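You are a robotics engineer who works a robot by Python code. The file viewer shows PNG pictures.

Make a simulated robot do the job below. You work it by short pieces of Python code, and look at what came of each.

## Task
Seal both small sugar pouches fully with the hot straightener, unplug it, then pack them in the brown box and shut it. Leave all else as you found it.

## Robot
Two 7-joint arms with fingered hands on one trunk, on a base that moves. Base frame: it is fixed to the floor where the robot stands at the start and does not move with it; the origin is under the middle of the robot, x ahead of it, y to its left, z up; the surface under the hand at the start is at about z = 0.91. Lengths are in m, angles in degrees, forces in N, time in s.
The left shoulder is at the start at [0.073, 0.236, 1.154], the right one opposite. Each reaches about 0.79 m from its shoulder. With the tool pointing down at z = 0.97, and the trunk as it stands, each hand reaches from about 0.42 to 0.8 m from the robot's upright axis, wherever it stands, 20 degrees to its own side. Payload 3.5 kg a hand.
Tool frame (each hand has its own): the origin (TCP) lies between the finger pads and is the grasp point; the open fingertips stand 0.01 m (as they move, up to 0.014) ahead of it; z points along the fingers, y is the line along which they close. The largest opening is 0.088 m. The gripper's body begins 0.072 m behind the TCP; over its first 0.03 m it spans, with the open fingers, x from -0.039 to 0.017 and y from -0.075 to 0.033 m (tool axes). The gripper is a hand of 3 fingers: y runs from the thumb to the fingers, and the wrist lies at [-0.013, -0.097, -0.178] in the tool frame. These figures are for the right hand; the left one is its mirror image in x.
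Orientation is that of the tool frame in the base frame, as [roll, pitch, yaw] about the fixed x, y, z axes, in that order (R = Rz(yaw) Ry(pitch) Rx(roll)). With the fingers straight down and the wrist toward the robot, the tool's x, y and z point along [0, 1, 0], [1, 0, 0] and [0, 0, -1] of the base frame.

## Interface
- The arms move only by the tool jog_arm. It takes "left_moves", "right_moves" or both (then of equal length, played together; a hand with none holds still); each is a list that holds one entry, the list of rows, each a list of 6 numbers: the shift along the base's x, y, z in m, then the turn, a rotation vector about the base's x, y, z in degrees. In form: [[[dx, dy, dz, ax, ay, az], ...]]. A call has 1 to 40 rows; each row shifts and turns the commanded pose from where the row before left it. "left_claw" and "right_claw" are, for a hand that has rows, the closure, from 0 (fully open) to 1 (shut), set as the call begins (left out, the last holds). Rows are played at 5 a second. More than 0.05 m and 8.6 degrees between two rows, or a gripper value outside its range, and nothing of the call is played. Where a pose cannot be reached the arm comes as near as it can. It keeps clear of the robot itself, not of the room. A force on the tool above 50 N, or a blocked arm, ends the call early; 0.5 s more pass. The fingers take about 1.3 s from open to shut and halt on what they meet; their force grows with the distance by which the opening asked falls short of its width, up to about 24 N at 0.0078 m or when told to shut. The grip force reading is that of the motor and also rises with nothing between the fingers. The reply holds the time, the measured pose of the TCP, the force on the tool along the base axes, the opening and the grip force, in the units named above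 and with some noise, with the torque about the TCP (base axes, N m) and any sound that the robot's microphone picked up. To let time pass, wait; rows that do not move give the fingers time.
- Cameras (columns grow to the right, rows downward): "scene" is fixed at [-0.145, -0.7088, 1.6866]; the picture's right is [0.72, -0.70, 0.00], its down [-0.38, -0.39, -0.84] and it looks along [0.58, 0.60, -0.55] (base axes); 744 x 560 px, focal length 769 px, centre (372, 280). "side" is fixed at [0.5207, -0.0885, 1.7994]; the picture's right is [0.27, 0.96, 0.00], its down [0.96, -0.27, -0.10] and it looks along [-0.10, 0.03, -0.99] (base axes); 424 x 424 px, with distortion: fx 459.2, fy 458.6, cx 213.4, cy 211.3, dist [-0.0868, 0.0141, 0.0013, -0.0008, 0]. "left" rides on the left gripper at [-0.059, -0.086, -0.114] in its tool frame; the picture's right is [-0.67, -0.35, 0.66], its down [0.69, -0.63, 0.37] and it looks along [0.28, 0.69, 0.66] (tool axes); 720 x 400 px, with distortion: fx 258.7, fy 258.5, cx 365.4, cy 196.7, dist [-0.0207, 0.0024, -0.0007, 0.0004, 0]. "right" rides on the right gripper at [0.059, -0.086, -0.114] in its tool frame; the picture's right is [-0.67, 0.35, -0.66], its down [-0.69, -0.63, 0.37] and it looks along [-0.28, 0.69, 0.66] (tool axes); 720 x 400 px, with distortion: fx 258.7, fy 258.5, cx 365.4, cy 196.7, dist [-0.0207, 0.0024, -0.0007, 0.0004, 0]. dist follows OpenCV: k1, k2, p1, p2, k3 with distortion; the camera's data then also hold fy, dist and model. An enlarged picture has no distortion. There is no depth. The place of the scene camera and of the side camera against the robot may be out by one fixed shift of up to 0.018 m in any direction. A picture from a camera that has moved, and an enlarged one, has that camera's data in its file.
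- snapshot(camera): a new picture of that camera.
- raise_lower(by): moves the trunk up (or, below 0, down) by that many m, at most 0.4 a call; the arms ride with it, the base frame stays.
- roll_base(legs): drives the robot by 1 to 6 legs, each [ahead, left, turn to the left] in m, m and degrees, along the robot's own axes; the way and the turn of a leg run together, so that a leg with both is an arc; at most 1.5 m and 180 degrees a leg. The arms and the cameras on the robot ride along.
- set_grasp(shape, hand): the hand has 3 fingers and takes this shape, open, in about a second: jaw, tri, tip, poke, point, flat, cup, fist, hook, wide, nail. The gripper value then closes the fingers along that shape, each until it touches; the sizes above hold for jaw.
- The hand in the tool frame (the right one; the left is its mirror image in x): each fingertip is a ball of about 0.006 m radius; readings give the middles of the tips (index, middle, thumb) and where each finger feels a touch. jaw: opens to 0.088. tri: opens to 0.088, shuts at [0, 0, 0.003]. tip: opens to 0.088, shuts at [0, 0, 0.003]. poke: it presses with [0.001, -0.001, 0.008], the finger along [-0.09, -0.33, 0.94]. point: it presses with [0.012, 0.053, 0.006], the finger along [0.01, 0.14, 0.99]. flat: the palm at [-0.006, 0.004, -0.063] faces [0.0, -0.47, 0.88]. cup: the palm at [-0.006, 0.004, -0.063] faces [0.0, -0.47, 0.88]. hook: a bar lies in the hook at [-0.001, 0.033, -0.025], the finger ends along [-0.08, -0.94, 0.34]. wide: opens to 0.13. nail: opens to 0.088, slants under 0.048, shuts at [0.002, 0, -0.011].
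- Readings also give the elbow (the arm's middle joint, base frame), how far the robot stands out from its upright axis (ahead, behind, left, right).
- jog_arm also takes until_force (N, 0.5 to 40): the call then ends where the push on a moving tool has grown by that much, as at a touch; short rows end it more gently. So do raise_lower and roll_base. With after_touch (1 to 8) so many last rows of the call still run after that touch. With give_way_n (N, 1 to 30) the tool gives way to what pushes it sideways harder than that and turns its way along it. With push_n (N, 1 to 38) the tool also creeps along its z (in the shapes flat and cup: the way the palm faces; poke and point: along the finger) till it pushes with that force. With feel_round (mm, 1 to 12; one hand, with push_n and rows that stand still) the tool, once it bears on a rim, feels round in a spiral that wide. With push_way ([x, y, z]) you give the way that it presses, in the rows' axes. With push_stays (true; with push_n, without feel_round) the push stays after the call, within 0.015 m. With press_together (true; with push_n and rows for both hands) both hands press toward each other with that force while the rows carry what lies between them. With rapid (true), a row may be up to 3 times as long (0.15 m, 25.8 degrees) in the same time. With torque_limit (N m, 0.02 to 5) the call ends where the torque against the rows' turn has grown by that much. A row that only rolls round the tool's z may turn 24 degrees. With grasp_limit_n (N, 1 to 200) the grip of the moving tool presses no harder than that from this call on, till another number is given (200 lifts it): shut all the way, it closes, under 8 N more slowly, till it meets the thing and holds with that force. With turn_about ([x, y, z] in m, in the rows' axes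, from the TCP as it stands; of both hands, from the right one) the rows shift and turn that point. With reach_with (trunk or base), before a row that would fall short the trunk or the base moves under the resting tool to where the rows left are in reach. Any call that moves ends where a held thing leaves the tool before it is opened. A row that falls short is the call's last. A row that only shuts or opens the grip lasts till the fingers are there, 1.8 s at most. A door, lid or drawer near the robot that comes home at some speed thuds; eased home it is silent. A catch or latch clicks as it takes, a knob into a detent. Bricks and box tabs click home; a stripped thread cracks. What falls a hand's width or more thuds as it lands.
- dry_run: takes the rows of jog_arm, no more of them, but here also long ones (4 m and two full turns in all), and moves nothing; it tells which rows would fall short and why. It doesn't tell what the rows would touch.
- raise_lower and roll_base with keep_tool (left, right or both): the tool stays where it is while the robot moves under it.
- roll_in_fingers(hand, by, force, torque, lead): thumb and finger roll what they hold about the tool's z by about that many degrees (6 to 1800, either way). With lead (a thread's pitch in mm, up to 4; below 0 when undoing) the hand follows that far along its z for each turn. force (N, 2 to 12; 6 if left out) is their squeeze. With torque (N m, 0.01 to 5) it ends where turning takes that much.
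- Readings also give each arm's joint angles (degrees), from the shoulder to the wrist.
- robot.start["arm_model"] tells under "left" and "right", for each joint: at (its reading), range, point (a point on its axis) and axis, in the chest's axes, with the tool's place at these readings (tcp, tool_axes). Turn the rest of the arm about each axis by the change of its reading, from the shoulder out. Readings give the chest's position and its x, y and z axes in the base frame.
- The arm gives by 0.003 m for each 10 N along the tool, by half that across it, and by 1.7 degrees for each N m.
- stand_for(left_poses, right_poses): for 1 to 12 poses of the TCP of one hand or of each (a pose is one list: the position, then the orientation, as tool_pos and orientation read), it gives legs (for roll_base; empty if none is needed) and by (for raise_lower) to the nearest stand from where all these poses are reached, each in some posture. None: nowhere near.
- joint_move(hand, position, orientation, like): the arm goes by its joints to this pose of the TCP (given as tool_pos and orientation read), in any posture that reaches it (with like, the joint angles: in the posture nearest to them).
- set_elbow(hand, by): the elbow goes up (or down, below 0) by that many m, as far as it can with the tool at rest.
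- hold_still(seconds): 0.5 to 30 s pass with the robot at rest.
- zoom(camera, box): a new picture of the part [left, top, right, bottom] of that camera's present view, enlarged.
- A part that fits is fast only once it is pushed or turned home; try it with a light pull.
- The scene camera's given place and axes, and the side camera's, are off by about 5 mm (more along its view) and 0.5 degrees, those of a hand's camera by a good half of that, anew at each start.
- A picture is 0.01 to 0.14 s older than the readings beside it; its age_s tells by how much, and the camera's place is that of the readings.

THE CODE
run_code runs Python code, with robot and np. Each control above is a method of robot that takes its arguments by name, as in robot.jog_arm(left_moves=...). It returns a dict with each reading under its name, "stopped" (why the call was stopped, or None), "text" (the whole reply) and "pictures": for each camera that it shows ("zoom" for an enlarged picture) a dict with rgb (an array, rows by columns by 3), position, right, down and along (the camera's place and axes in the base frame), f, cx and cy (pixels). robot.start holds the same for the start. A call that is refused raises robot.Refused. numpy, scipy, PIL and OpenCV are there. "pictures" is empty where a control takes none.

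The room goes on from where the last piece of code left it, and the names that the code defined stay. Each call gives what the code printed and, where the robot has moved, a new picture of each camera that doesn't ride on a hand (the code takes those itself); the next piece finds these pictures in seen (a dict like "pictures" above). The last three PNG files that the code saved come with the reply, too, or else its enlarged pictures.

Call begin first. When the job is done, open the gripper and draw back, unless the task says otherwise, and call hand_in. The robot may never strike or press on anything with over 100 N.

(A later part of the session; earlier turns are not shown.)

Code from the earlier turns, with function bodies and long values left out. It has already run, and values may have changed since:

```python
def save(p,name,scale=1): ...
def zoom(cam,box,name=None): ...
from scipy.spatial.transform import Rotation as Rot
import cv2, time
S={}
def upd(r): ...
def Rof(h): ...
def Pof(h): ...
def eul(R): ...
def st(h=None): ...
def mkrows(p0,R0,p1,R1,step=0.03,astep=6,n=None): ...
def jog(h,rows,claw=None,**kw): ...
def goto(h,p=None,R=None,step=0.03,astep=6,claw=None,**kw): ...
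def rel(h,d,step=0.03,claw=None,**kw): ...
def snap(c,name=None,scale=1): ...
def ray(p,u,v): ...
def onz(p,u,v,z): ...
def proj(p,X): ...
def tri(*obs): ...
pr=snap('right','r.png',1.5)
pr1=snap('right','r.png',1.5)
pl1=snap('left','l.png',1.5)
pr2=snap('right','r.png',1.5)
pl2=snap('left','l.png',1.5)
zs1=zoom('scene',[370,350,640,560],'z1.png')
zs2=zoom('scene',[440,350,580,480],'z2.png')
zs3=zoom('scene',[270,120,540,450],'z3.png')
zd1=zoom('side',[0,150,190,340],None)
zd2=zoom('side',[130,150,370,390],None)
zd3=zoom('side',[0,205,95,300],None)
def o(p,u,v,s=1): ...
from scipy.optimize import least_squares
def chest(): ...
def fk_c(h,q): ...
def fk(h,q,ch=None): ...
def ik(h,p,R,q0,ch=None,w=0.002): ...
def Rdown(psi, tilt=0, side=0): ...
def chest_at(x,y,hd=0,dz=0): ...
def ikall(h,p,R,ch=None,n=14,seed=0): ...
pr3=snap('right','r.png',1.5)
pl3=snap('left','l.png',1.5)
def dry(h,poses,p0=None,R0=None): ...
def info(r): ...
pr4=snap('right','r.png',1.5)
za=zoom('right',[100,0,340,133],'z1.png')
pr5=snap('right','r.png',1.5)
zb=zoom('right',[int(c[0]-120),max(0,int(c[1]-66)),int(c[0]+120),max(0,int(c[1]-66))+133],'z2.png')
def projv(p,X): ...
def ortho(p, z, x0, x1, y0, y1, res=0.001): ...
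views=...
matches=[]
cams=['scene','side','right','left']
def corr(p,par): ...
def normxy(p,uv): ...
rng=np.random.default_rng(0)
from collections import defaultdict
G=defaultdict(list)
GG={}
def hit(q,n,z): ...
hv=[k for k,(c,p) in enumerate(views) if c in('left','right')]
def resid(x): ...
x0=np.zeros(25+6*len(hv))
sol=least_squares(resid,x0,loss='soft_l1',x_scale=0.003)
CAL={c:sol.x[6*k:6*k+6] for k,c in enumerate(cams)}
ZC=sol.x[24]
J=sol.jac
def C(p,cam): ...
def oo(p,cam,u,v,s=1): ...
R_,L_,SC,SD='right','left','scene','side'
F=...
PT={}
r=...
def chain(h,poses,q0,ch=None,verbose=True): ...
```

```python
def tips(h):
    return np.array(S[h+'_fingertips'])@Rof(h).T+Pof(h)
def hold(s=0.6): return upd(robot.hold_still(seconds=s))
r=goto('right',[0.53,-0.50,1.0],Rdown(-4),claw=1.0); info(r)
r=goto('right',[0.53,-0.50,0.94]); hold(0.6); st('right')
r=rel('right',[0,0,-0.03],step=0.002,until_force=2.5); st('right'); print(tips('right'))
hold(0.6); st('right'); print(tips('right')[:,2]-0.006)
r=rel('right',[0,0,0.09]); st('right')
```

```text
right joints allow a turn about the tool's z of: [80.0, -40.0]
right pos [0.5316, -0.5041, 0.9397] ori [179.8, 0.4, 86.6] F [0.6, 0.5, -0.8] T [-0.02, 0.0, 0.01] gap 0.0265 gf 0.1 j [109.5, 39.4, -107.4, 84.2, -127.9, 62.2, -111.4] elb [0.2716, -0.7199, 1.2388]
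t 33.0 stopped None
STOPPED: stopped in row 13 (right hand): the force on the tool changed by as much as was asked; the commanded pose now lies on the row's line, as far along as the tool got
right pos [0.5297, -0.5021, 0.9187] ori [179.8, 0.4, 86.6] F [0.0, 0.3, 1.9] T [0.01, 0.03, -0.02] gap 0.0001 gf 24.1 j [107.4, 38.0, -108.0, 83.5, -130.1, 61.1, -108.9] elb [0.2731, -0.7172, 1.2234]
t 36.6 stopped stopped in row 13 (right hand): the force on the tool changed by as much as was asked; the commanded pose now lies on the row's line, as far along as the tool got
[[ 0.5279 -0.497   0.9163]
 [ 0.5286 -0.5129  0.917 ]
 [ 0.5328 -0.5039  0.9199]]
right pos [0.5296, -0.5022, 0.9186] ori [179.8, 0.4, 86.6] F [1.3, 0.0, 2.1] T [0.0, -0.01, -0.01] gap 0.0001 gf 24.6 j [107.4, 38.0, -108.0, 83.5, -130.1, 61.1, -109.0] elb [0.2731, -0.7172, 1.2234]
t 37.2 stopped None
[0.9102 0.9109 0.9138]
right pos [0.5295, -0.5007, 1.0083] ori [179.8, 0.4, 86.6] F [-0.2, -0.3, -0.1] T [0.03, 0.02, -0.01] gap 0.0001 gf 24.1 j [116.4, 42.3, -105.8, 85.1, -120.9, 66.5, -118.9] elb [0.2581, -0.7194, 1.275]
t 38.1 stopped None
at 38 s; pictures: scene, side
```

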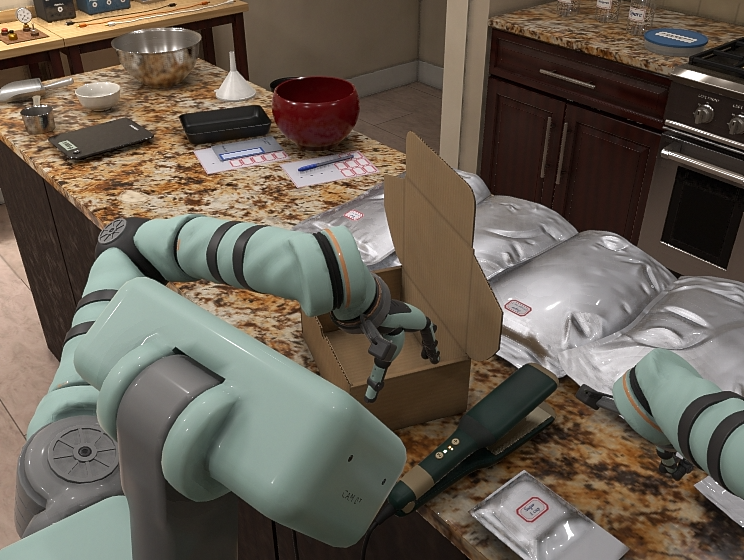

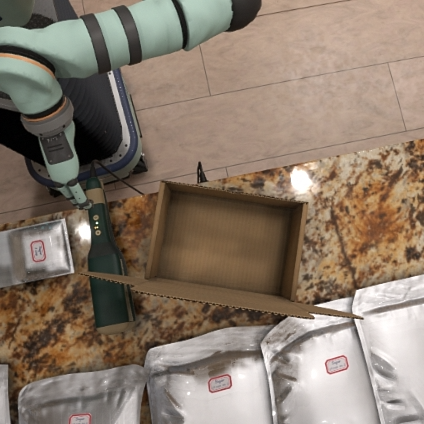

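```python
def resid2(x): return np.r_[resid(x),(x[24]-0.9103)/0.0003]
sol=least_squares(resid2,sol.x,x_scale=0.003,loss='soft_l1')
sol=least_squares(lambda x:np.r_[resid(x),np.full(30,(x[24]-0.9103)/0.001)],sol.x,x_scale=0.003,loss='soft_l1')
CAL={c:sol.x[6*k:6*k+6] for k,c in enumerate(cams)}; ZC=sol.x[24]
for c in cams: print(c,np.degrees(CAL[c][:3]),CAL[c][3:])
print(ZC,np.median(np.abs(resid(sol.x)))*1.5)
F={
'io':[oo(zs2,SC,67,454),oo(zd1,SD,437,300,2),oo(pr5,R_,234,88,1.5),oo(pl3,L_,691,349,1.5)],
'plus':[oo(zs2,SC,136,394),oo(zd1,SD,446,367,2),oo(zb,R_,64,76),oo(pl3,L_,667,317,1.5)],
'plate_near_R':[oo(zs2,SC,311,451),oo(za,R_,146,118),oo(zb,R_,225,251)],
'plate_far_R':[oo(zs2,SC,551,284),oo(za,R_,542,238),oo(zb,R_,467,270)],
'p1bf':[oo(zs1,SC,421,320),oo(zd3,SD,665,596,2),oo(za,R_,197,248),oo(zb,R_,284,356),oo(pl3,L_,715,233,1.5)],
'p1bn':[oo(zs1,SC,273,431),oo(zd3,SD,583,125,2),oo(pr5,R_,219,238,1.5),oo(pl3,L_,806,321,1.5)],
'p1mf':[oo(zs1,SC,704,530),oo(pr4,R_,283,436,1.5),oo(pr3,R_,173,130,1.5)],
'p1mn':[oo(pr5,R_,305,559,1.5),oo(pl3,L_,1062,144,1.5),oo(pr2,R_,326,47,1.5),oo(pr1,R_,524,367,1.5)],
'p1label_bot_far':[oo(zd3,SD,419,489,2),oo(pr4,R_,161,165,1.5),oo(za,R_,31,329)],
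'p2bL':[oo(pr3,R_,305,197,1.5),oo(pr5,R_,567,541,1.5),oo(pr4,R_,408,583,1.5)],
'p2bR':[oo(pr3,R_,427,247,1.5),oo(pr2,R_,525,128,1.5),oo(pr,R_,620,522,1.5)],
'p2mR':[oo(pr3,R_,392,422,1.5),oo(pr2,R_,521,216,1.5),oo(pr1,R_,671,465,1.5)],
'p2mL':[oo(pr3,R_,222,397,1.5),oo(pr2,R_,443,174,1.5)],
'boxFR':[oo(zs3,SC,280,451),oo(zd2,SD,113,107,2)],
'boxFL':[oo(zs3,SC,193,282),oo(zd2,SD,622,184,2),oo(pl3,L_,359,505,1.5)],
'boxBR':[oo(zs3,SC,484,404),oo(zd2,SD,55,449,2)],
'boxBL':[oo(zs3,SC,366,248),oo(zd2,SD,578,528,2)],
'flapRtip':[oo(zs3,SC,539,325),oo(zd1,SD,358,546,2),oo(pl3,L_,472,138,1.5)],
'flapLtip':[oo(zs3,SC,337,93),oo(zd2,SD,821,591,2)],
'plug':[oo(pr1,R_,128,92,1.5),oo(pl1,L_,932,155,1.5),oo(pl2,L_,555,343,1.5)],
'band_front':[oo(zs2,SC,228,307),oo(zd1,SD,466,464,2)],
}
PT={}
for k,v in F.items():
    PT[k],e=tri(*v); print(k,PT[k],e)
PT0=dict(PT)
```

```text
scene [-0.0015 -0.268   0.0174] [-0.0043  0.0067 -0.0102]
side [-0.1247  0.0868 -0.0693] [-0.0026 -0.0058  0.0019]
right [-0.0712  0.2433 -0.1567] [0.0002 0.0004 0.0052]
left [ 0.1507 -0.1279 -0.2216] [-0.0005  0.0011  0.005 ]
0.9103135908080627 0.09717650220730788
io [ 0.386  -0.2746  0.9655] [0.0001, 0.0003, 0.0003, 0.0005]
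plus [ 0.4148 -0.2765  0.9713] [0.0003, 0.0001, 0.0002, 0.0005]
plate_near_R [ 0.4668 -0.3051  0.9305] [0.0003, 0.0001, 0.0004]
plate_far_R [ 0.5815 -0.3139  0.9319] [0.0006, 0.0006, 0.0001]
p1bf [ 0.471 -0.348  0.932] [0.0008, 0.0002, 0.0006, 0.0007, 0.0003]
p1bn [ 0.3661 -0.3412  0.9322] [0.0003, 0.0005, 0.0002, 0.0007]
p1mf [ 0.4595 -0.5071  0.933 ] [0.0006, 0.0001, 0.0005]
p1mn [ 0.3557 -0.5011  0.9313] [0.0002, 0.0005, 0.0001, 0.0004]
p1label_bot_far [ 0.4356 -0.3886  0.9476] [0.0001, 0.0001, 0.0001]
p2bL [ 0.4919 -0.5868  0.9332] [0.0004, 0.0006, 0.0008]
p2bR [ 0.5398 -0.6786  0.9346] [0.0005, 0.0008, 0.0006]
p2mR [ 0.3981 -0.7524  0.9321] [0.0002, 0.0007, 0.0005]
p2mL [ 0.3501 -0.6596  0.9317] [0.0002, 0.0002]
boxFR [ 0.3607 -0.1385  1.0116] [0.0, 0.0]
boxFL [0.4668 0.0967 1.0071] [0.0009, 0.0008, 0.0008]
boxBR [ 0.5182 -0.2109  1.0112] [0.0017, 0.0017]
boxBL [0.6242 0.0256 1.0084] [0.0019, 0.0019]
flapRtip [ 0.4845 -0.2796  1.1417] [0.0009, 0.0004, 0.0008]
flapLtip [0.6557 0.0957 1.1395] [0.0, 0.0]
plug [ 0.3638 -0.0644  0.8105] [0.0015, 0.0013, 0.0009]
band_front [ 0.4562 -0.2766  0.9788] [0.0, 0.0]
at 38 s; pictures: none, as the robot has not moved
```

```python
def fine(h,p,R=None,tol=0.0012,**kw):
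    r=goto(h,p,R,**kw)
    for i in range(2):
        if r['stopped']: break
        hold(0.5)
        if np.linalg.norm(Pof(h)-p)<tol and (R is None or Rot.from_matrix(R@Rof(h).T).magnitude()<0.008): break
        r=goto(h,p,R)
    return r
def pouchframe(b1,b2,m1,m2):
    b=(b1+b2)/2; m=(m1+m2)/2; d=(m-b)[:2]; d/=np.linalg.norm(d)
    return b,m,np.degrees(np.arctan2(d[1],d[0])),np.r_[d,0]
b,m,hd,d=pouchframe(PT['p1bf'],PT['p1bn'],PT['p1mf'],PT['p1mn']); print(b,m,hd)
g=b+0.052*d
r=rel('left',[0.0,0.15,0.03]); info(r)
r=goto('right',[g[0],g[1],1.02],Rdown(hd+90),claw=0.0); info(r)
r=fine('right',np.array([g[0],g[1],0.985]),Rdown(hd+90)); st('right'); print(tips('right'))
p=snap('right','r.png',1.5)
```

```text
[ 0.4185 -0.3446  0.9321] [ 0.4076 -0.5041  0.9321] -93.91187342969816
left joints allow a turn about the tool's z of: [80.0, -60.0]
right joints allow a turn about the tool's z of: [80.0, -60.0]
right pos [0.4135, -0.3978, 0.9858] ori [-180.0, -0.2, 85.9] F [-0.5, 0.0, 1.3] T [-0.01, -0.03, -0.03] gap 0.1299 gf 0.1 j [122.5, 30.8, -104.9, 100.7, -128.7, 77.3, -94.8] elb [0.2557, -0.6579, 1.2945]
t 45.9 stopped None
[[ 0.4833 -0.3977  0.9982]
 [ 0.4835 -0.4114  0.9967]
 [ 0.3425 -0.3929  0.9996]]
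at 46 s; pictures: scene, side, r.png
```

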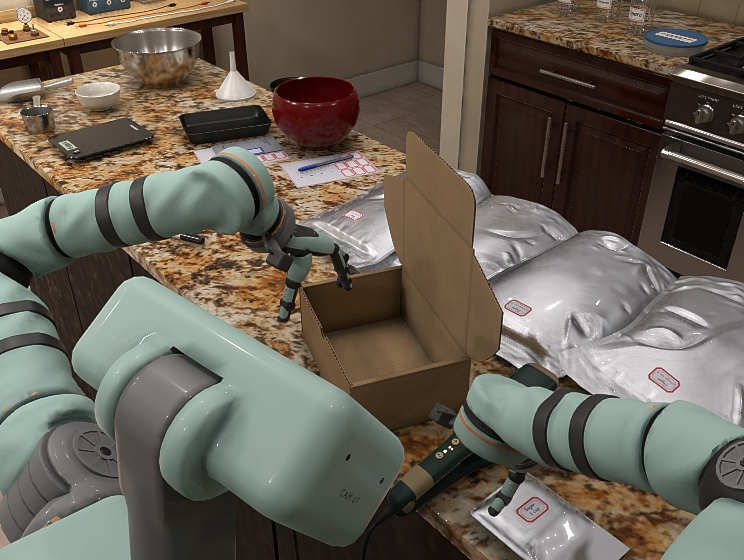

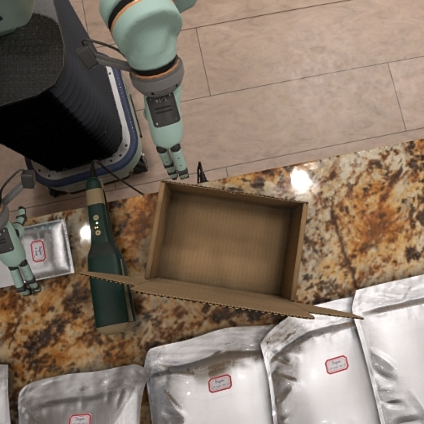

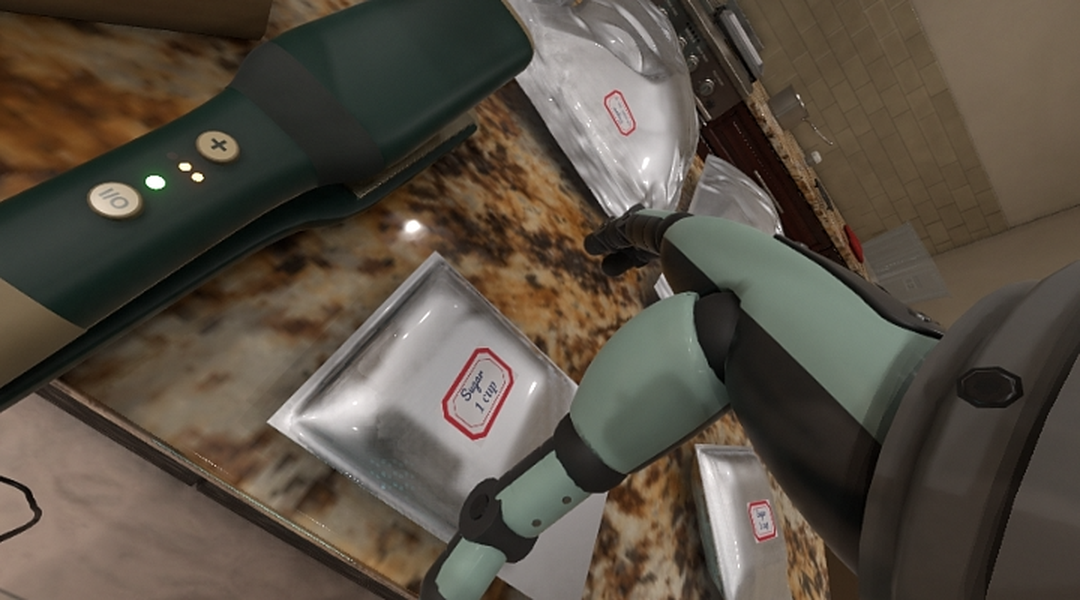

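```python
r=goto('right',[g[0],g[1],0.9225],Rdown(hd+90),step=0.008,until_force=4); st('right')
r=jog('right',[[0]*6]*3,claw=0.1); st('right')
r=jog('right',[[0]*6]*8,claw=1.0,grasp_limit_n=10); st('right'); print(tips('right')); print(r['text'])
p=snap('right','r.png',1.5)
z=zoom('scene',[450,430,650,560],'z1.png')
```

```text
right pos [0.4173, -0.3963, 0.9217] ori [179.8, 0.3, 86.5] F [-0.3, 0.0, 0.1] T [0.02, 0.0, 0.0] gap 0.1299 gf 0.0 j [116.4, 26.2, -108.6, 98.6, -135.6, 74.6, -88.7] elb [0.2715, -0.6399, 1.2555]
t 48.9 stopped None
right pos [0.4175, -0.3964, 0.922] ori [179.8, 0.3, 86.5] F [-0.2, -0.7, -0.2] T [0.03, 0.02, -0.02] gap 0.1201 gf 0.1 j [116.4, 26.3, -108.6, 98.6, -135.6, 74.6, -88.8] elb [0.2715, -0.6399, 1.2555]
t 50.3 stopped None
right pos [0.4166, -0.396, 0.9234] ori [-179.8, 0.2, 86.5] F [-1.6, -1.0, 2.4] T [0.05, 0.1, 0.05] gap 0.0971 gf 10.0 j [116.4, 26.4, -108.4, 98.5, -135.1, 74.4, -89.2] elb [0.2711, -0.6448, 1.2607]
t 53.4 stopped None
[[ 0.4716 -0.3944  0.9251]
 [ 0.464  -0.408   0.9197]
 [ 0.3585 -0.3911  0.9279]]
clock: 53.4
left_tool_pos: [0.337, -0.1035, 1.1474]
left_orientation: [-179.9, 0.0, 90.4]
left_wrist_force: [0.2, 0.2, 0.3]
left_mean force: [-0.03, -0.03, 0.13]
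left_torque: [-0.04, -0.05, 0.01]
left_finger_gap: 0.0876
left_grip_force: 0.1
left_shape: jaw
left_fingertips: [[-0.0051, 0.0492, 0.0014], [0.0093, 0.0498, 0.0032], [0.0008, -0.0491, 0.0009]]
left_joint angles: [63.4, 101.9, -24.3, 124.0, 120.7, -95.9, 76.3]
left_elbow: [0.0344, 0.0913, 1.2401]
right_tool_pos: [0.4166, -0.396, 0.9234]
right_orientation: [-179.8, 0.2, 86.5]
right_wrist_force: [-1.6, -1.0, 2.4]
right_mean force: [-0.24, -0.3, 1.57]
right_torque: [0.05, 0.1, 0.05]
right_finger_gap: 0.0971
right_grip_force: 10.0
right_shape: wide
right_fingertips: [[0.0049, 0.0548, -0.0019], [-0.0091, 0.0481, 0.0036], [0.0013, -0.0583, -0.0043]]
right_touch: [[0.0063, 0.0504, -0.0095], [-0.0086, 0.0503, -0.0076], [0.0009, -0.0545, -0.0074]]
right_joint angles: [116.4, 26.4, -108.4, 98.5, -135.1, 74.4, -89.2]
right_elbow: [0.2711, -0.6448, 1.2607]
right joints allow a turn about the tool's z of: [100.0, -60.0]
trunk travel left (down, up): [-0.226, 0.229]
robot x, y, heading: [-0.0899, -0.4288, 0.1]
stands out: [0.572, 0.265, 0.593, 0.298]
chest position: [-0.0773, -0.4281, 1.15]
chest axes: [[0.9899, 0.0051, -0.1414], [-0.0053, 1.0, -0.0013], [0.1414, 0.0021, 0.9899]]
at 53 s; pictures: scene, side, r.png, z1.png
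```

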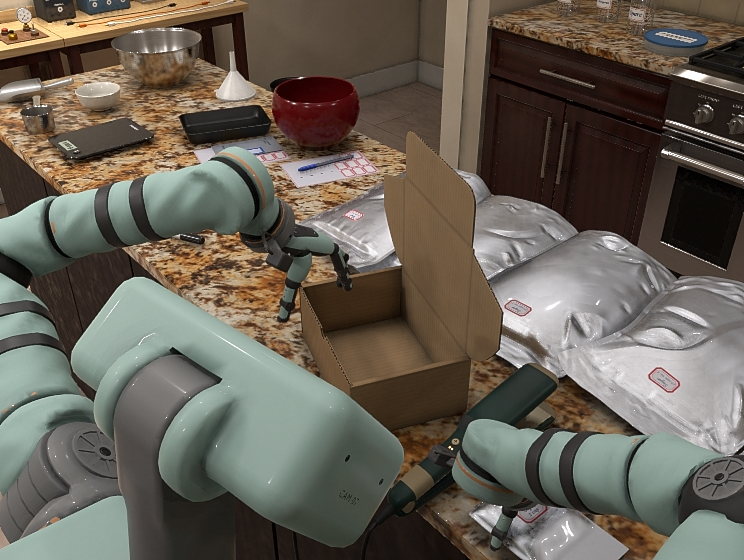

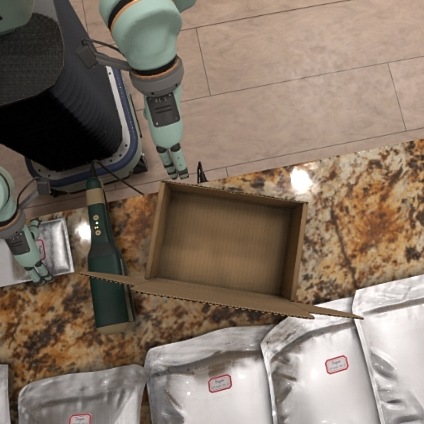

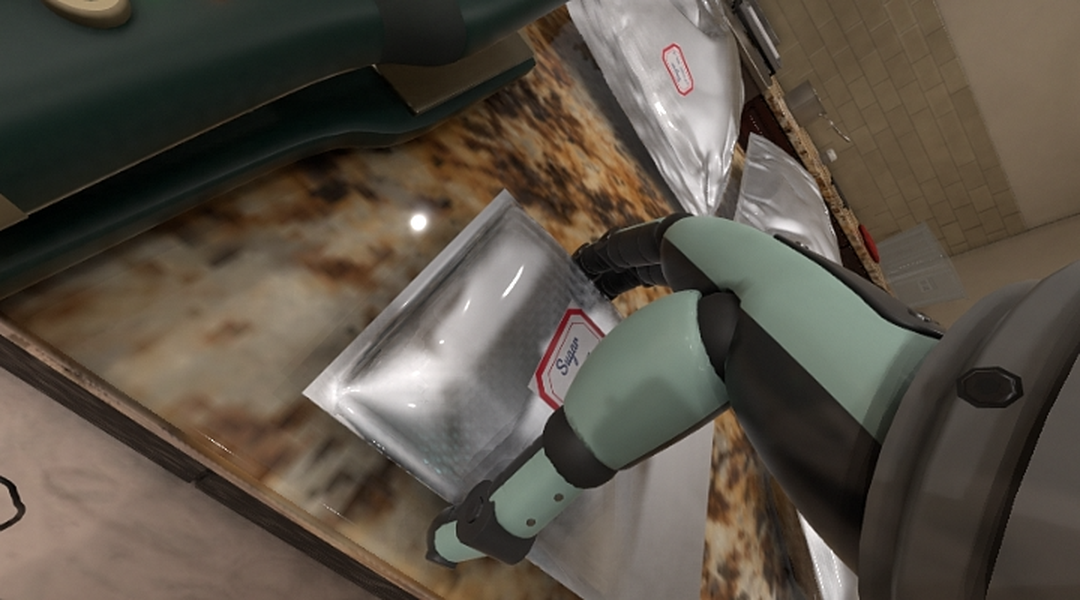

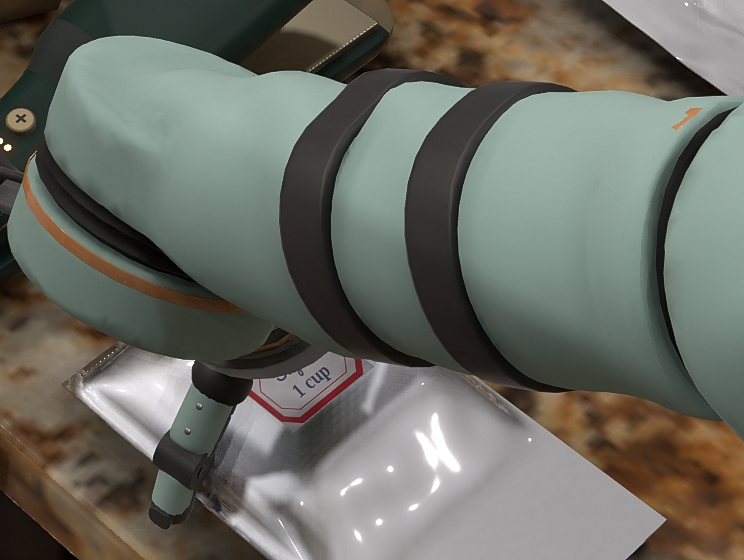

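```python
r=rel('right',[0,0,0.012],step=0.003); r=hold(1.0); st('right'); print(S['right_mean force'],S['right_touch'],S['right_fingertips'])
p=snap('right','r.png',1.5); pg=p
z=zoom('scene',[450,430,650,560],'z1.png'); zg=z
zg2=zoom('side',[0,205,95,300],None); save(zg2,'z3.png',2)
```

```text
right pos [0.4167, -0.3948, 0.936] ori [-179.8, 0.3, 86.6] F [0.4, 0.0, 4.2] T [0.03, 0.16, 0.01] gap 0.0907 gf 5.4 j [117.7, 27.2, -107.7, 98.8, -133.4, 74.8, -90.7] elb [0.2704, -0.6434, 1.2646]
t 55.7 stopped None
[-1.46, -0.3, 5.52] [[0.0049, 0.0442, -0.0078], [-0.0088, 0.0415, -0.0039], [-0.0003, -0.0509, 0.0005]] [[0.0047, 0.0501, 0.0026], [-0.0093, 0.0422, 0.0041], [0.0001, -0.0552, -0.001]]
at 56 s; pictures: scene, side, r.png, z1.png, z3.png
```

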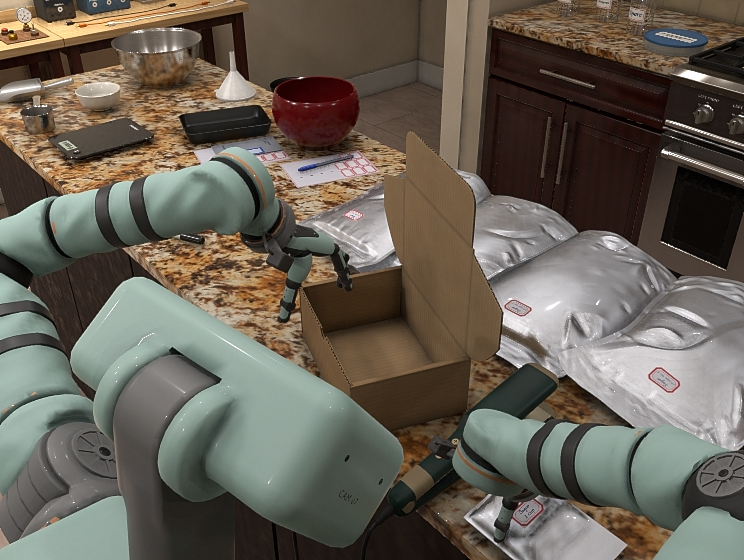

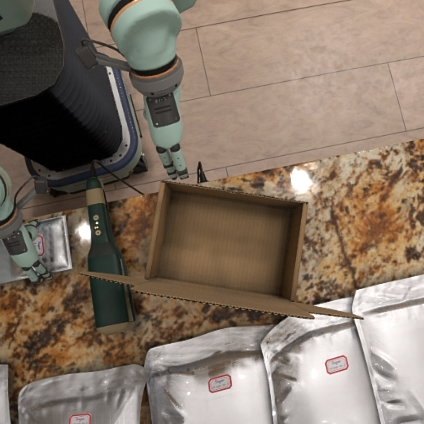

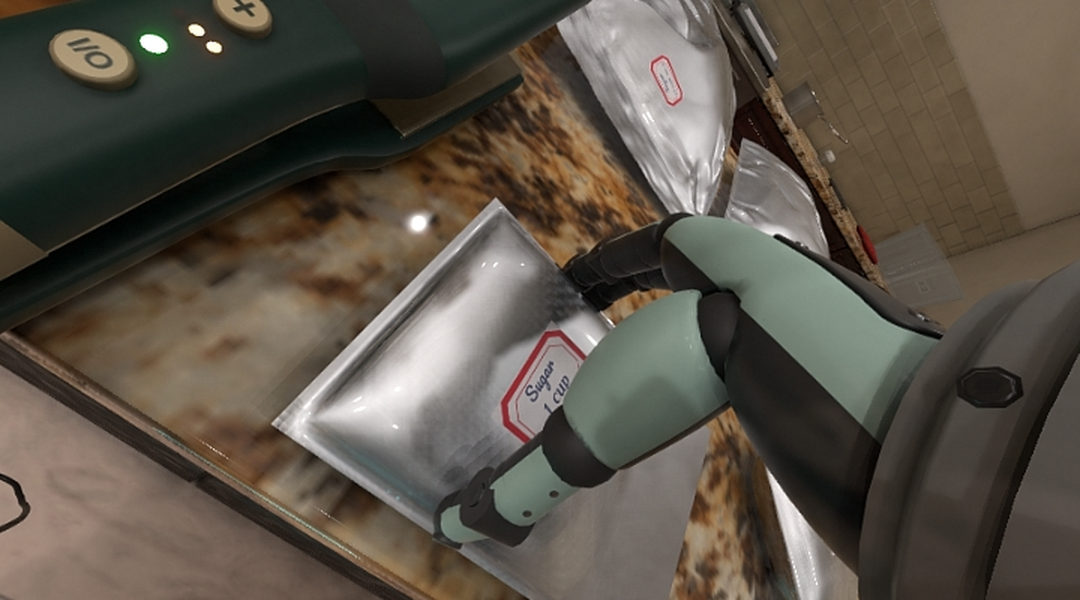

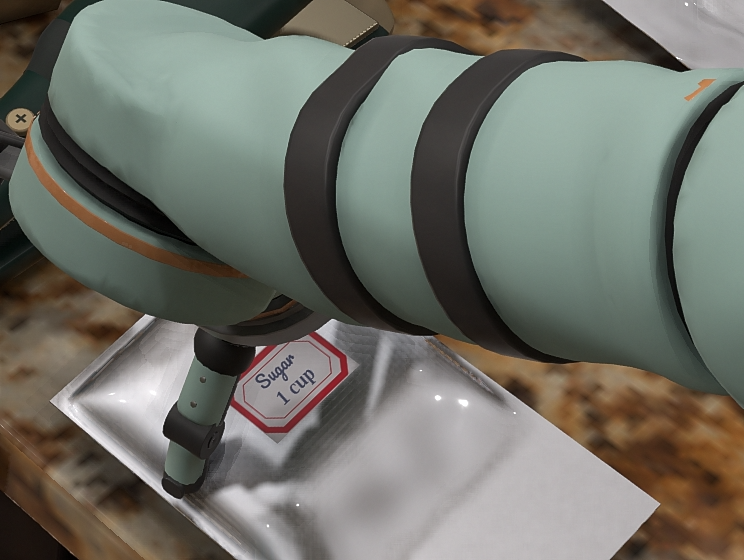

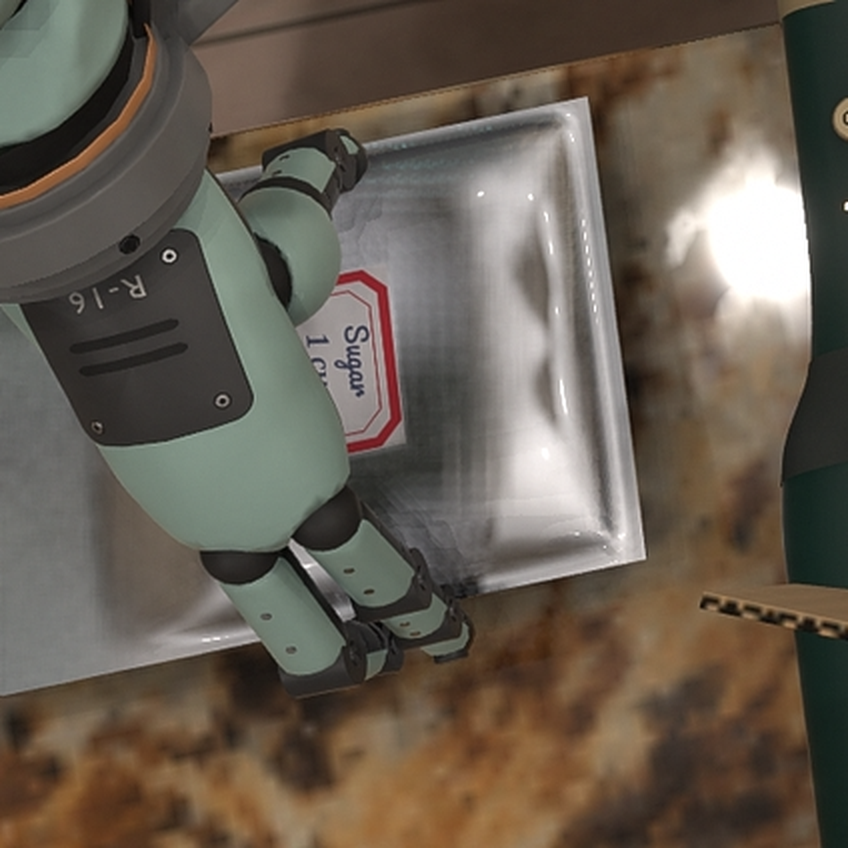

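```python
print('bn',tri(oo(pg,R_,271,424,1.5),oo(zg,SC,50,401),oo(zg2,SD,588,97,2)))
print('bf',tri(oo(pg,R_,497,197,1.5),oo(zg2,SD,647,559,2)))
print('label',tri(oo(pg,R_,552,322,1.5),oo(zg2,SD,406,444,2)))
print('label2',tri(oo(pg,R_,493,398,1.5),oo(zg2,SD,383,264,2)))
print('mf',onz(C(zg,SC),660,505,0.932))
r=hold(1.0); st('right'); print(S['right_mean force'],S['right_touch'],S['right_fingertips']); print(tips('right'))
pl=snap('left','l.png',1.5)
```

```text
bn (array([ 0.3597, -0.3398,  0.9265]), [0.0002, 0.0002, 0.0001])
bf (array([ 0.4631, -0.3462,  0.945 ]), [0.0002, 0.0002])
label (array([ 0.426 , -0.3875,  0.9527]), [0.0002, 0.0002])
label2 (array([ 0.3879, -0.381 ,  0.9537]), [0.0017, 0.0017])
mf [ 0.4625 -0.5027  0.932 ]
right pos [0.4161, -0.3947, 0.9362] ori [-179.9, 0.3, 86.4] F [0.4, -0.3, 3.6] T [0.01, 0.1, -0.01] gap 0.0912 gf 5.4 j [117.7, 27.1, -107.8, 98.8, -133.6, 74.9, -90.5] elb [0.2714, -0.6456, 1.264]
t 56.7 stopped None
[0.31, -0.29, 3.85] [[0.0053, 0.0439, -0.0096], [-0.0094, 0.0429, -0.0038], [-0.0005, -0.0523, 0.0011]] [[0.0047, 0.0501, 0.0026], [-0.0093, 0.0422, 0.0041], [0.0003, -0.0558, -0.0017]]
[[ 0.4664 -0.3932  0.9335]
 [ 0.4576 -0.4067  0.9321]
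 [ 0.3604 -0.3909  0.938 ]]
at 57 s; pictures: scene, side, l.png
```

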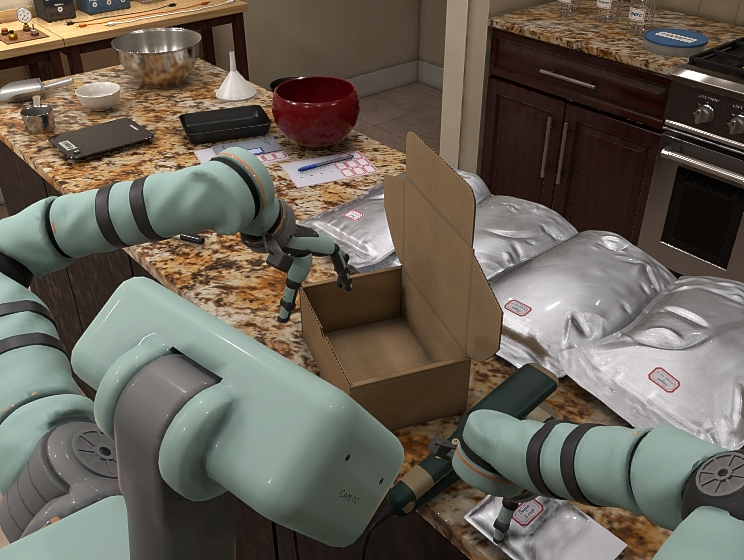

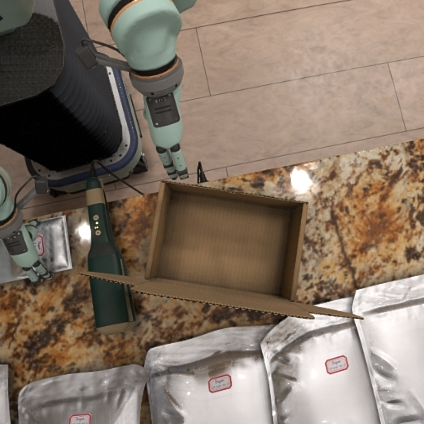

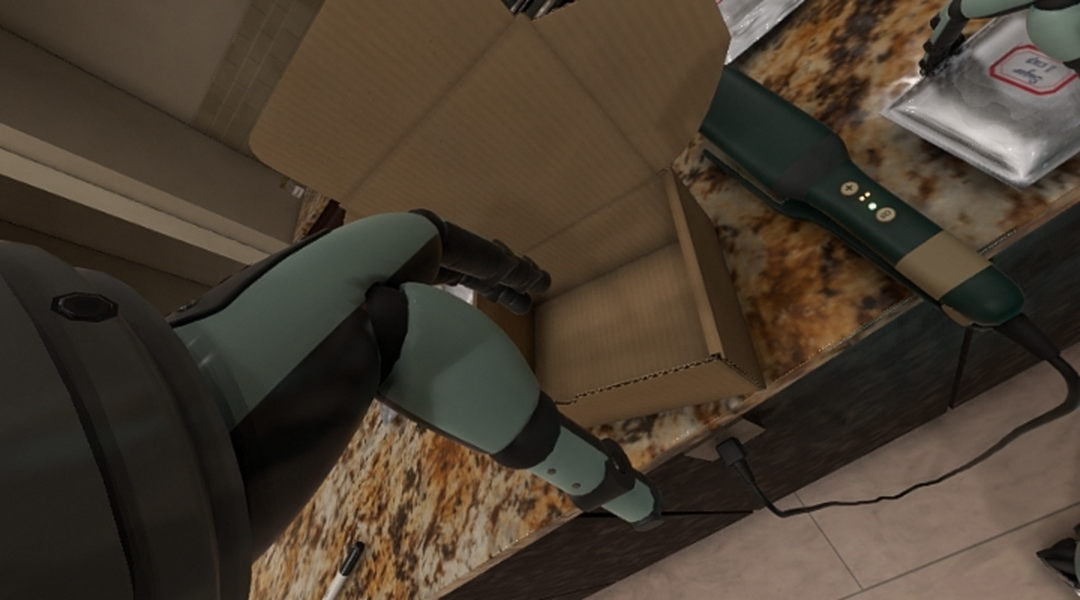

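```python
r=jog('right',[[0,0,-0.002,0,0,0]]*2+[[0]*6]*5,claw=0.0); st('right')
hold(1.0)
pg=snap('right','r.png',1.5)
zg=zoom('scene',[450,430,650,560],'z1.png')
zg2=zoom('side',[0,205,95,300],None); save(zg2,'z3.png',2)
```

```text
right pos [0.4169, -0.3963, 0.93] ori [179.9, 0.2, 86.5] F [1.1, -0.5, 0.3] T [0.02, -0.02, -0.04] gap 0.1293 gf 0.1 j [117.2, 26.7, -108.2, 98.9, -134.6, 74.8, -89.5] elb [0.268, -0.6407, 1.2601]
t 58.1 stopped None
at 59 s; pictures: scene, side, r.png, z1.png, z3.png
```

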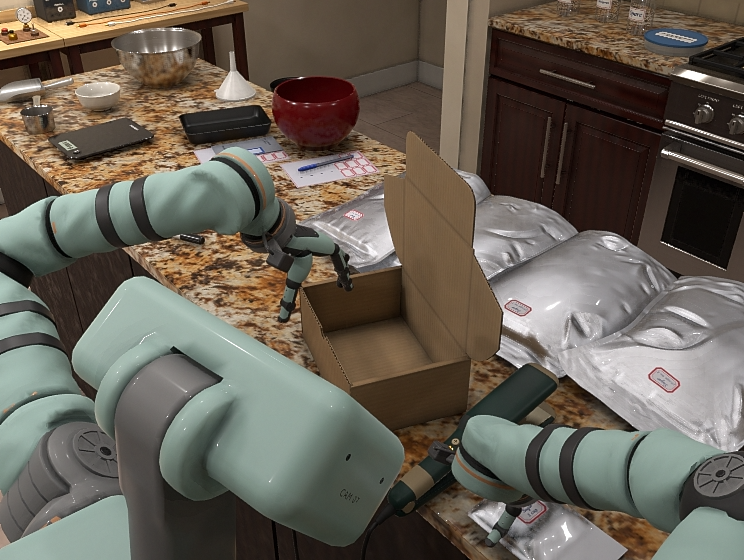

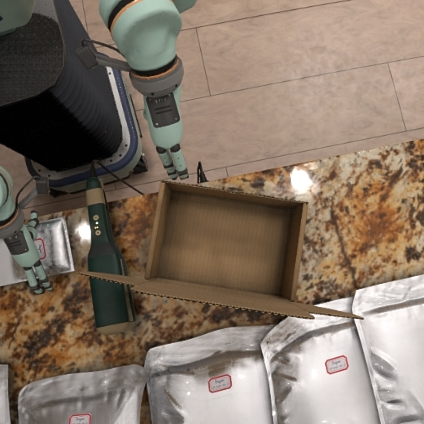

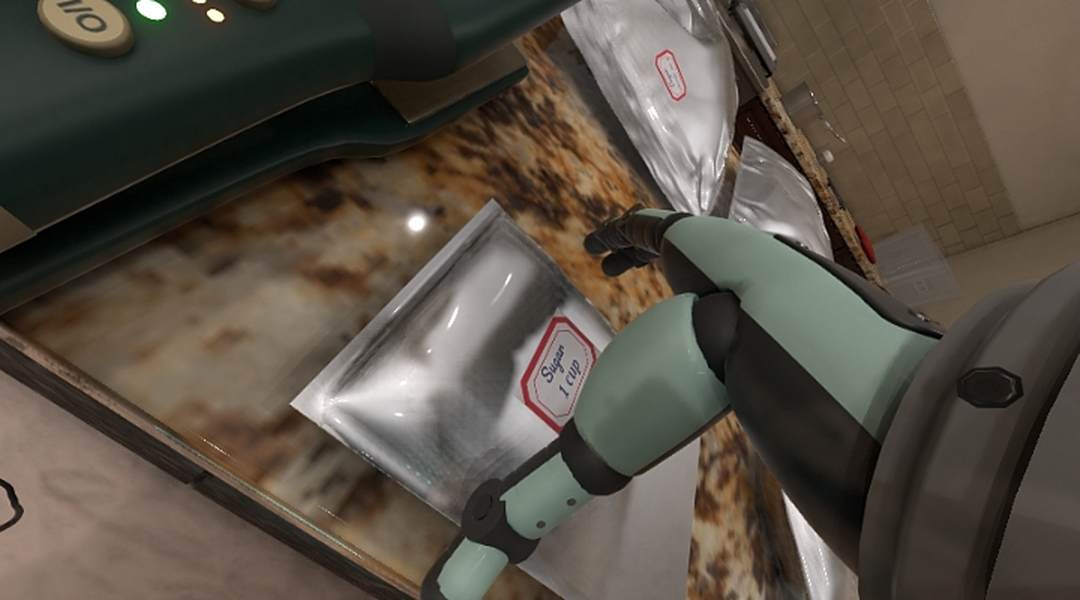

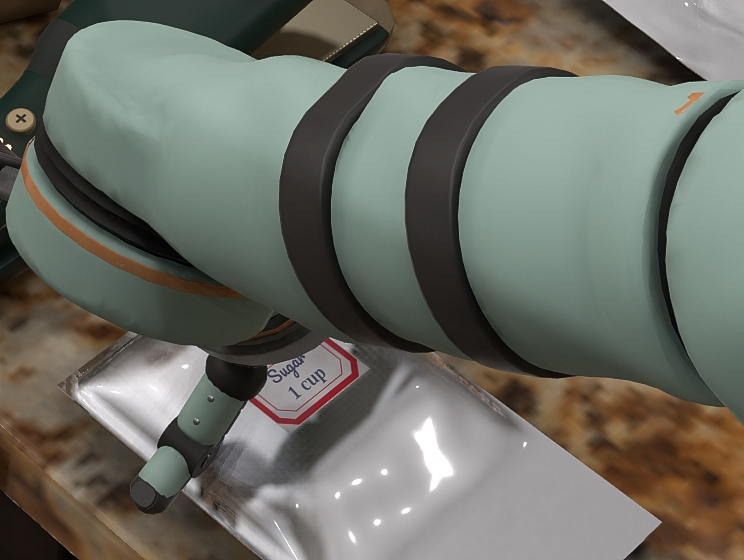

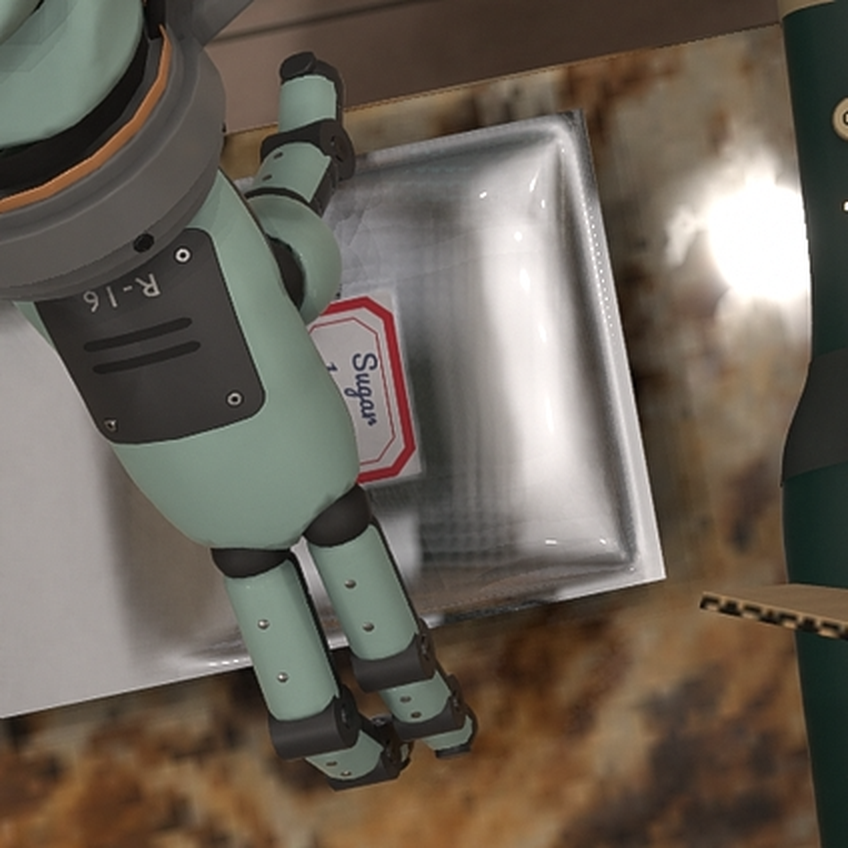

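```python
print('bn',tri(oo(pg,R_,289,404,1.5),oo(zg,SC,56,386),oo(zg2,SD,582,109,2)))
print('bf',tri(oo(pg,R_,494,198,1.5),oo(zg2,SD,665,578,2)))
g=np.array([0.4115,-0.3965,0.9205])
r=goto('right',g+[0,0,0.008],Rdown(-3.9,7)); 
r=fine('right',g,Rdown(-3.9,7),step=0.004); st('right'); print(tips('right'))
r=jog('right',[[0]*6]*10,claw=1.0,grasp_limit_n=8); st('right'); print(tips('right'),S['right_mean force'],S.get('right_touch'),S['right_fingertips'])
r=rel('right',[0,0,0.012],step=0.003); r=hold(1.0); st('right'); print(S['right_mean force'],S['right_touch'],S['right_fingertips'])
pg=snap('right','r.png',1.5)
zg=zoom('scene',[450,430,650,560],'z1.png')
zg2=zoom('side',[0,205,95,300],None); save(zg2,'z3.png',2)
```

```text
bn (array([ 0.3625, -0.3397,  0.9315]), [0.0007, 0.0001, 0.0006])
bf (array([ 0.4674, -0.3465,  0.9331]), [0.0002, 0.0002])
right pos [0.4137, -0.397, 0.9185] ori [172.8, -0.1, 86.1] F [-1.3, -0.3, 0.7] T [0.03, 0.07, 0.02] gap 0.1295 gf 0.0 j [118.0, 24.3, -111.7, 102.8, -145.0, 78.2, -79.5] elb [0.2687, -0.6314, 1.2609]
t 63.0 stopped None
[[ 0.4822 -0.3968  0.939 ]
 [ 0.4825 -0.4105  0.938 ]
 [ 0.3422 -0.3928  0.9224]]
right pos [0.4137, -0.3966, 0.9203] ori [173.0, 0.1, 86.1] F [1.9, 0.8, 3.6] T [-0.02, 0.1, 0.01] gap 0.1144 gf 8.0 j [118.2, 24.3, -111.7, 102.7, -144.7, 78.2, -79.9] elb [0.2696, -0.6307, 1.2622]
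t 65.9 stopped None
[[ 0.4713 -0.3952  0.9302]
 [ 0.4694 -0.4097  0.9279]
 [ 0.3449 -0.3928  0.9217]] [1.19, 0.15, 2.64] [[0.0047, 0.0543, -0.0053], [-0.009, 0.0544, -0.0039], [-0.0018, -0.0505, -0.0188]] [[0.0053, 0.0581, -0.0028], [-0.0093, 0.057, -0.0006], [-0.0009, -0.0682, -0.0098]]
right pos [0.4127, -0.3973, 0.9323] ori [172.7, 0.1, 86.1] F [0.4, -0.7, 1.8] T [-0.01, -0.05, 0.03] gap 0.0953 gf 7.6 j [119.5, 25.2, -111.2, 103.4, -143.6, 78.4, -80.7] elb [0.2634, -0.6327, 1.2712]
t 68.2 stopped None
[-0.43, 0.25, 0.66] [[0.0047, 0.0467, 0.0024], [-0.0094, 0.0466, 0.0034], [0.0012, -0.0507, -0.0092]] [[0.0055, 0.0503, 0.0023], [-0.0099, 0.0512, 0.0025], [0.001, -0.0562, -0.0023]]
at 68 s; pictures: scene, side, r.png, z1.png, z3.png
```

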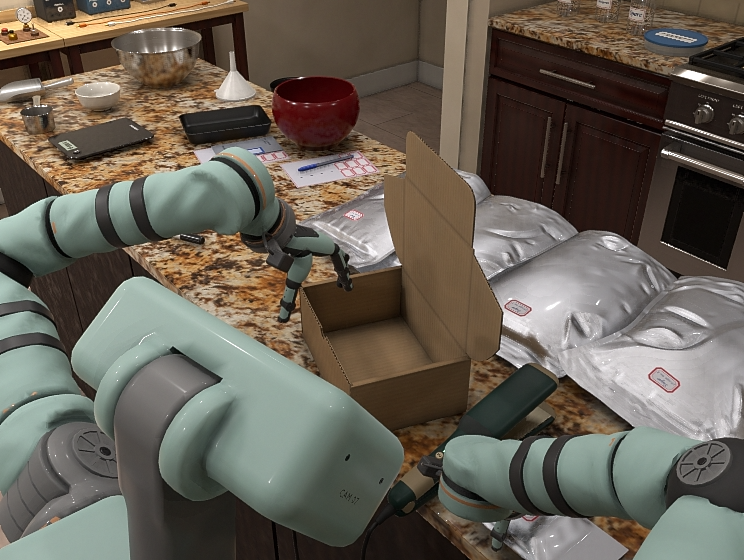

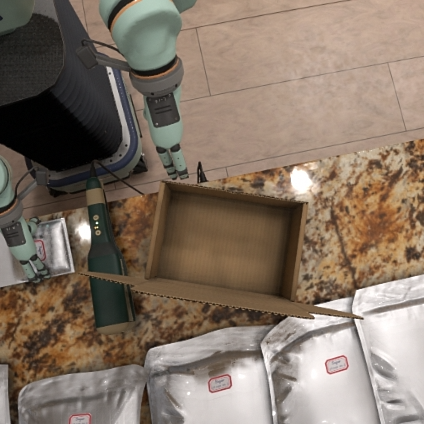

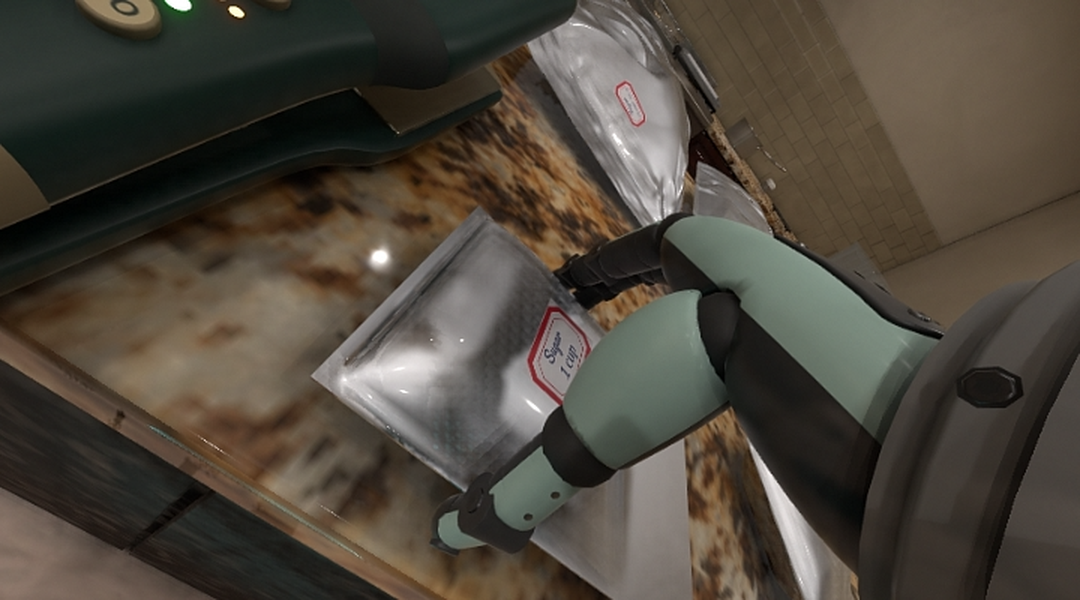

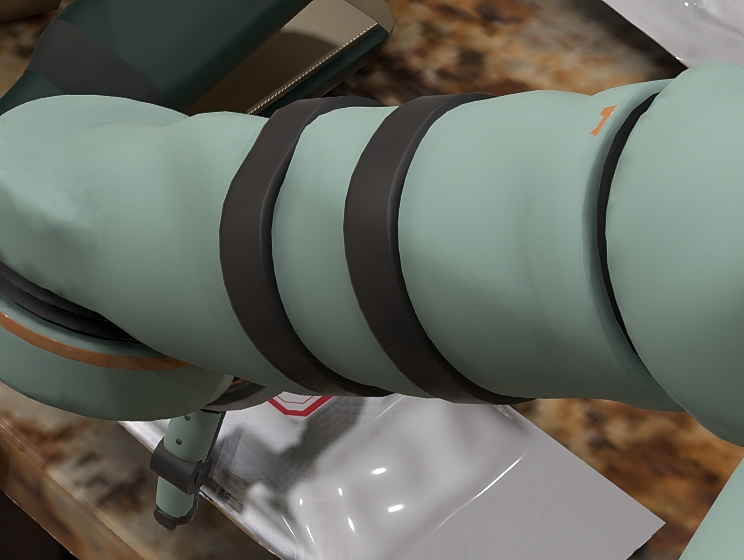

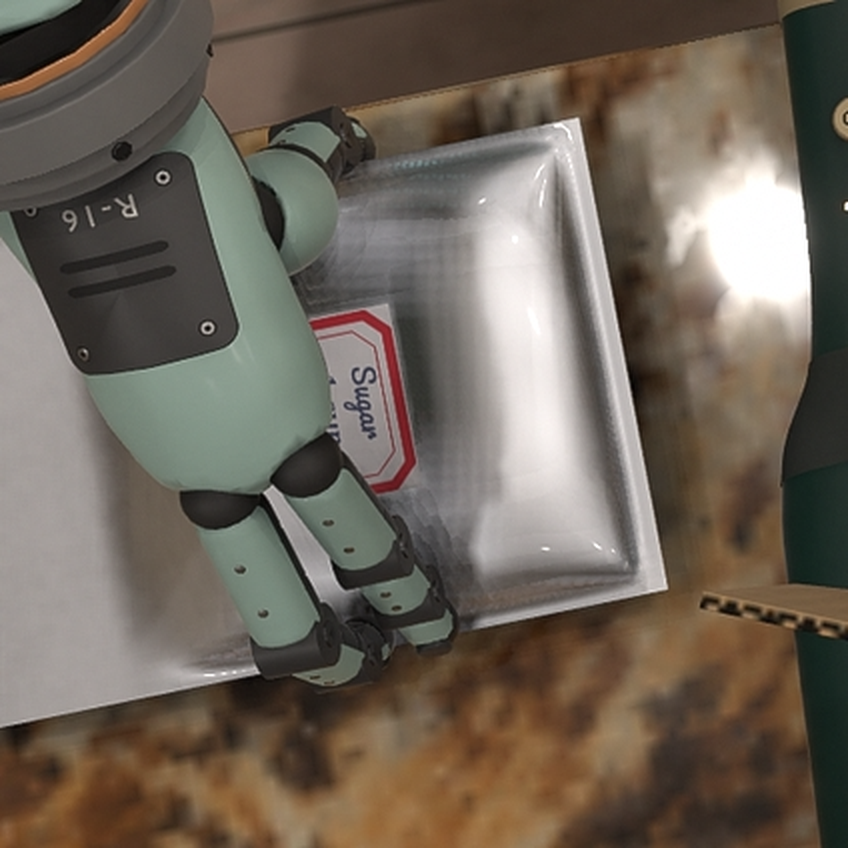

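```python
r=goto('right',[0.445,-0.415,0.9315],Rdown(-10,7),step=0.006,astep=2); st('right'); print(S.get('right_touch'))
dry('right',[([0.45,-0.42,0.9315],Rdown(-100,7))])
pg=snap('right','r.png',1.5)
```

```text
right pos [0.4461, -0.4143, 0.9323] ori [173.2, 0.3, 80.1] F [-2.3, 0.9, 3.5] T [0.02, -0.09, 0.03] gap 0.095 gf 7.7 j [118.1, 25.7, -111.8, 97.0, -140.1, 78.2, -83.2] elb [0.2691, -0.6378, 1.2586]
t 69.8 stopped None
[[0.0057, 0.0457, 0.0021], [-0.009, 0.0465, 0.0029], [-0.0005, -0.0507, -0.0106]]
7 right hand would fall short: row 7 (row 7: the arm would meet the robot's body; short by 0.001 m and 10.0 degrees; the last pose is in reach with the trunk moved by -0.15 m; with reach_with the robot looks for a place from which the rows are in reach)
right fingertips at the last pose, as now bent (base frame): [[0.446, -0.47, 0.935], [0.432, -0.468, 0.934], [0.46, -0.364, 0.925]]
at 70 s; pictures: scene, side, r.png
```

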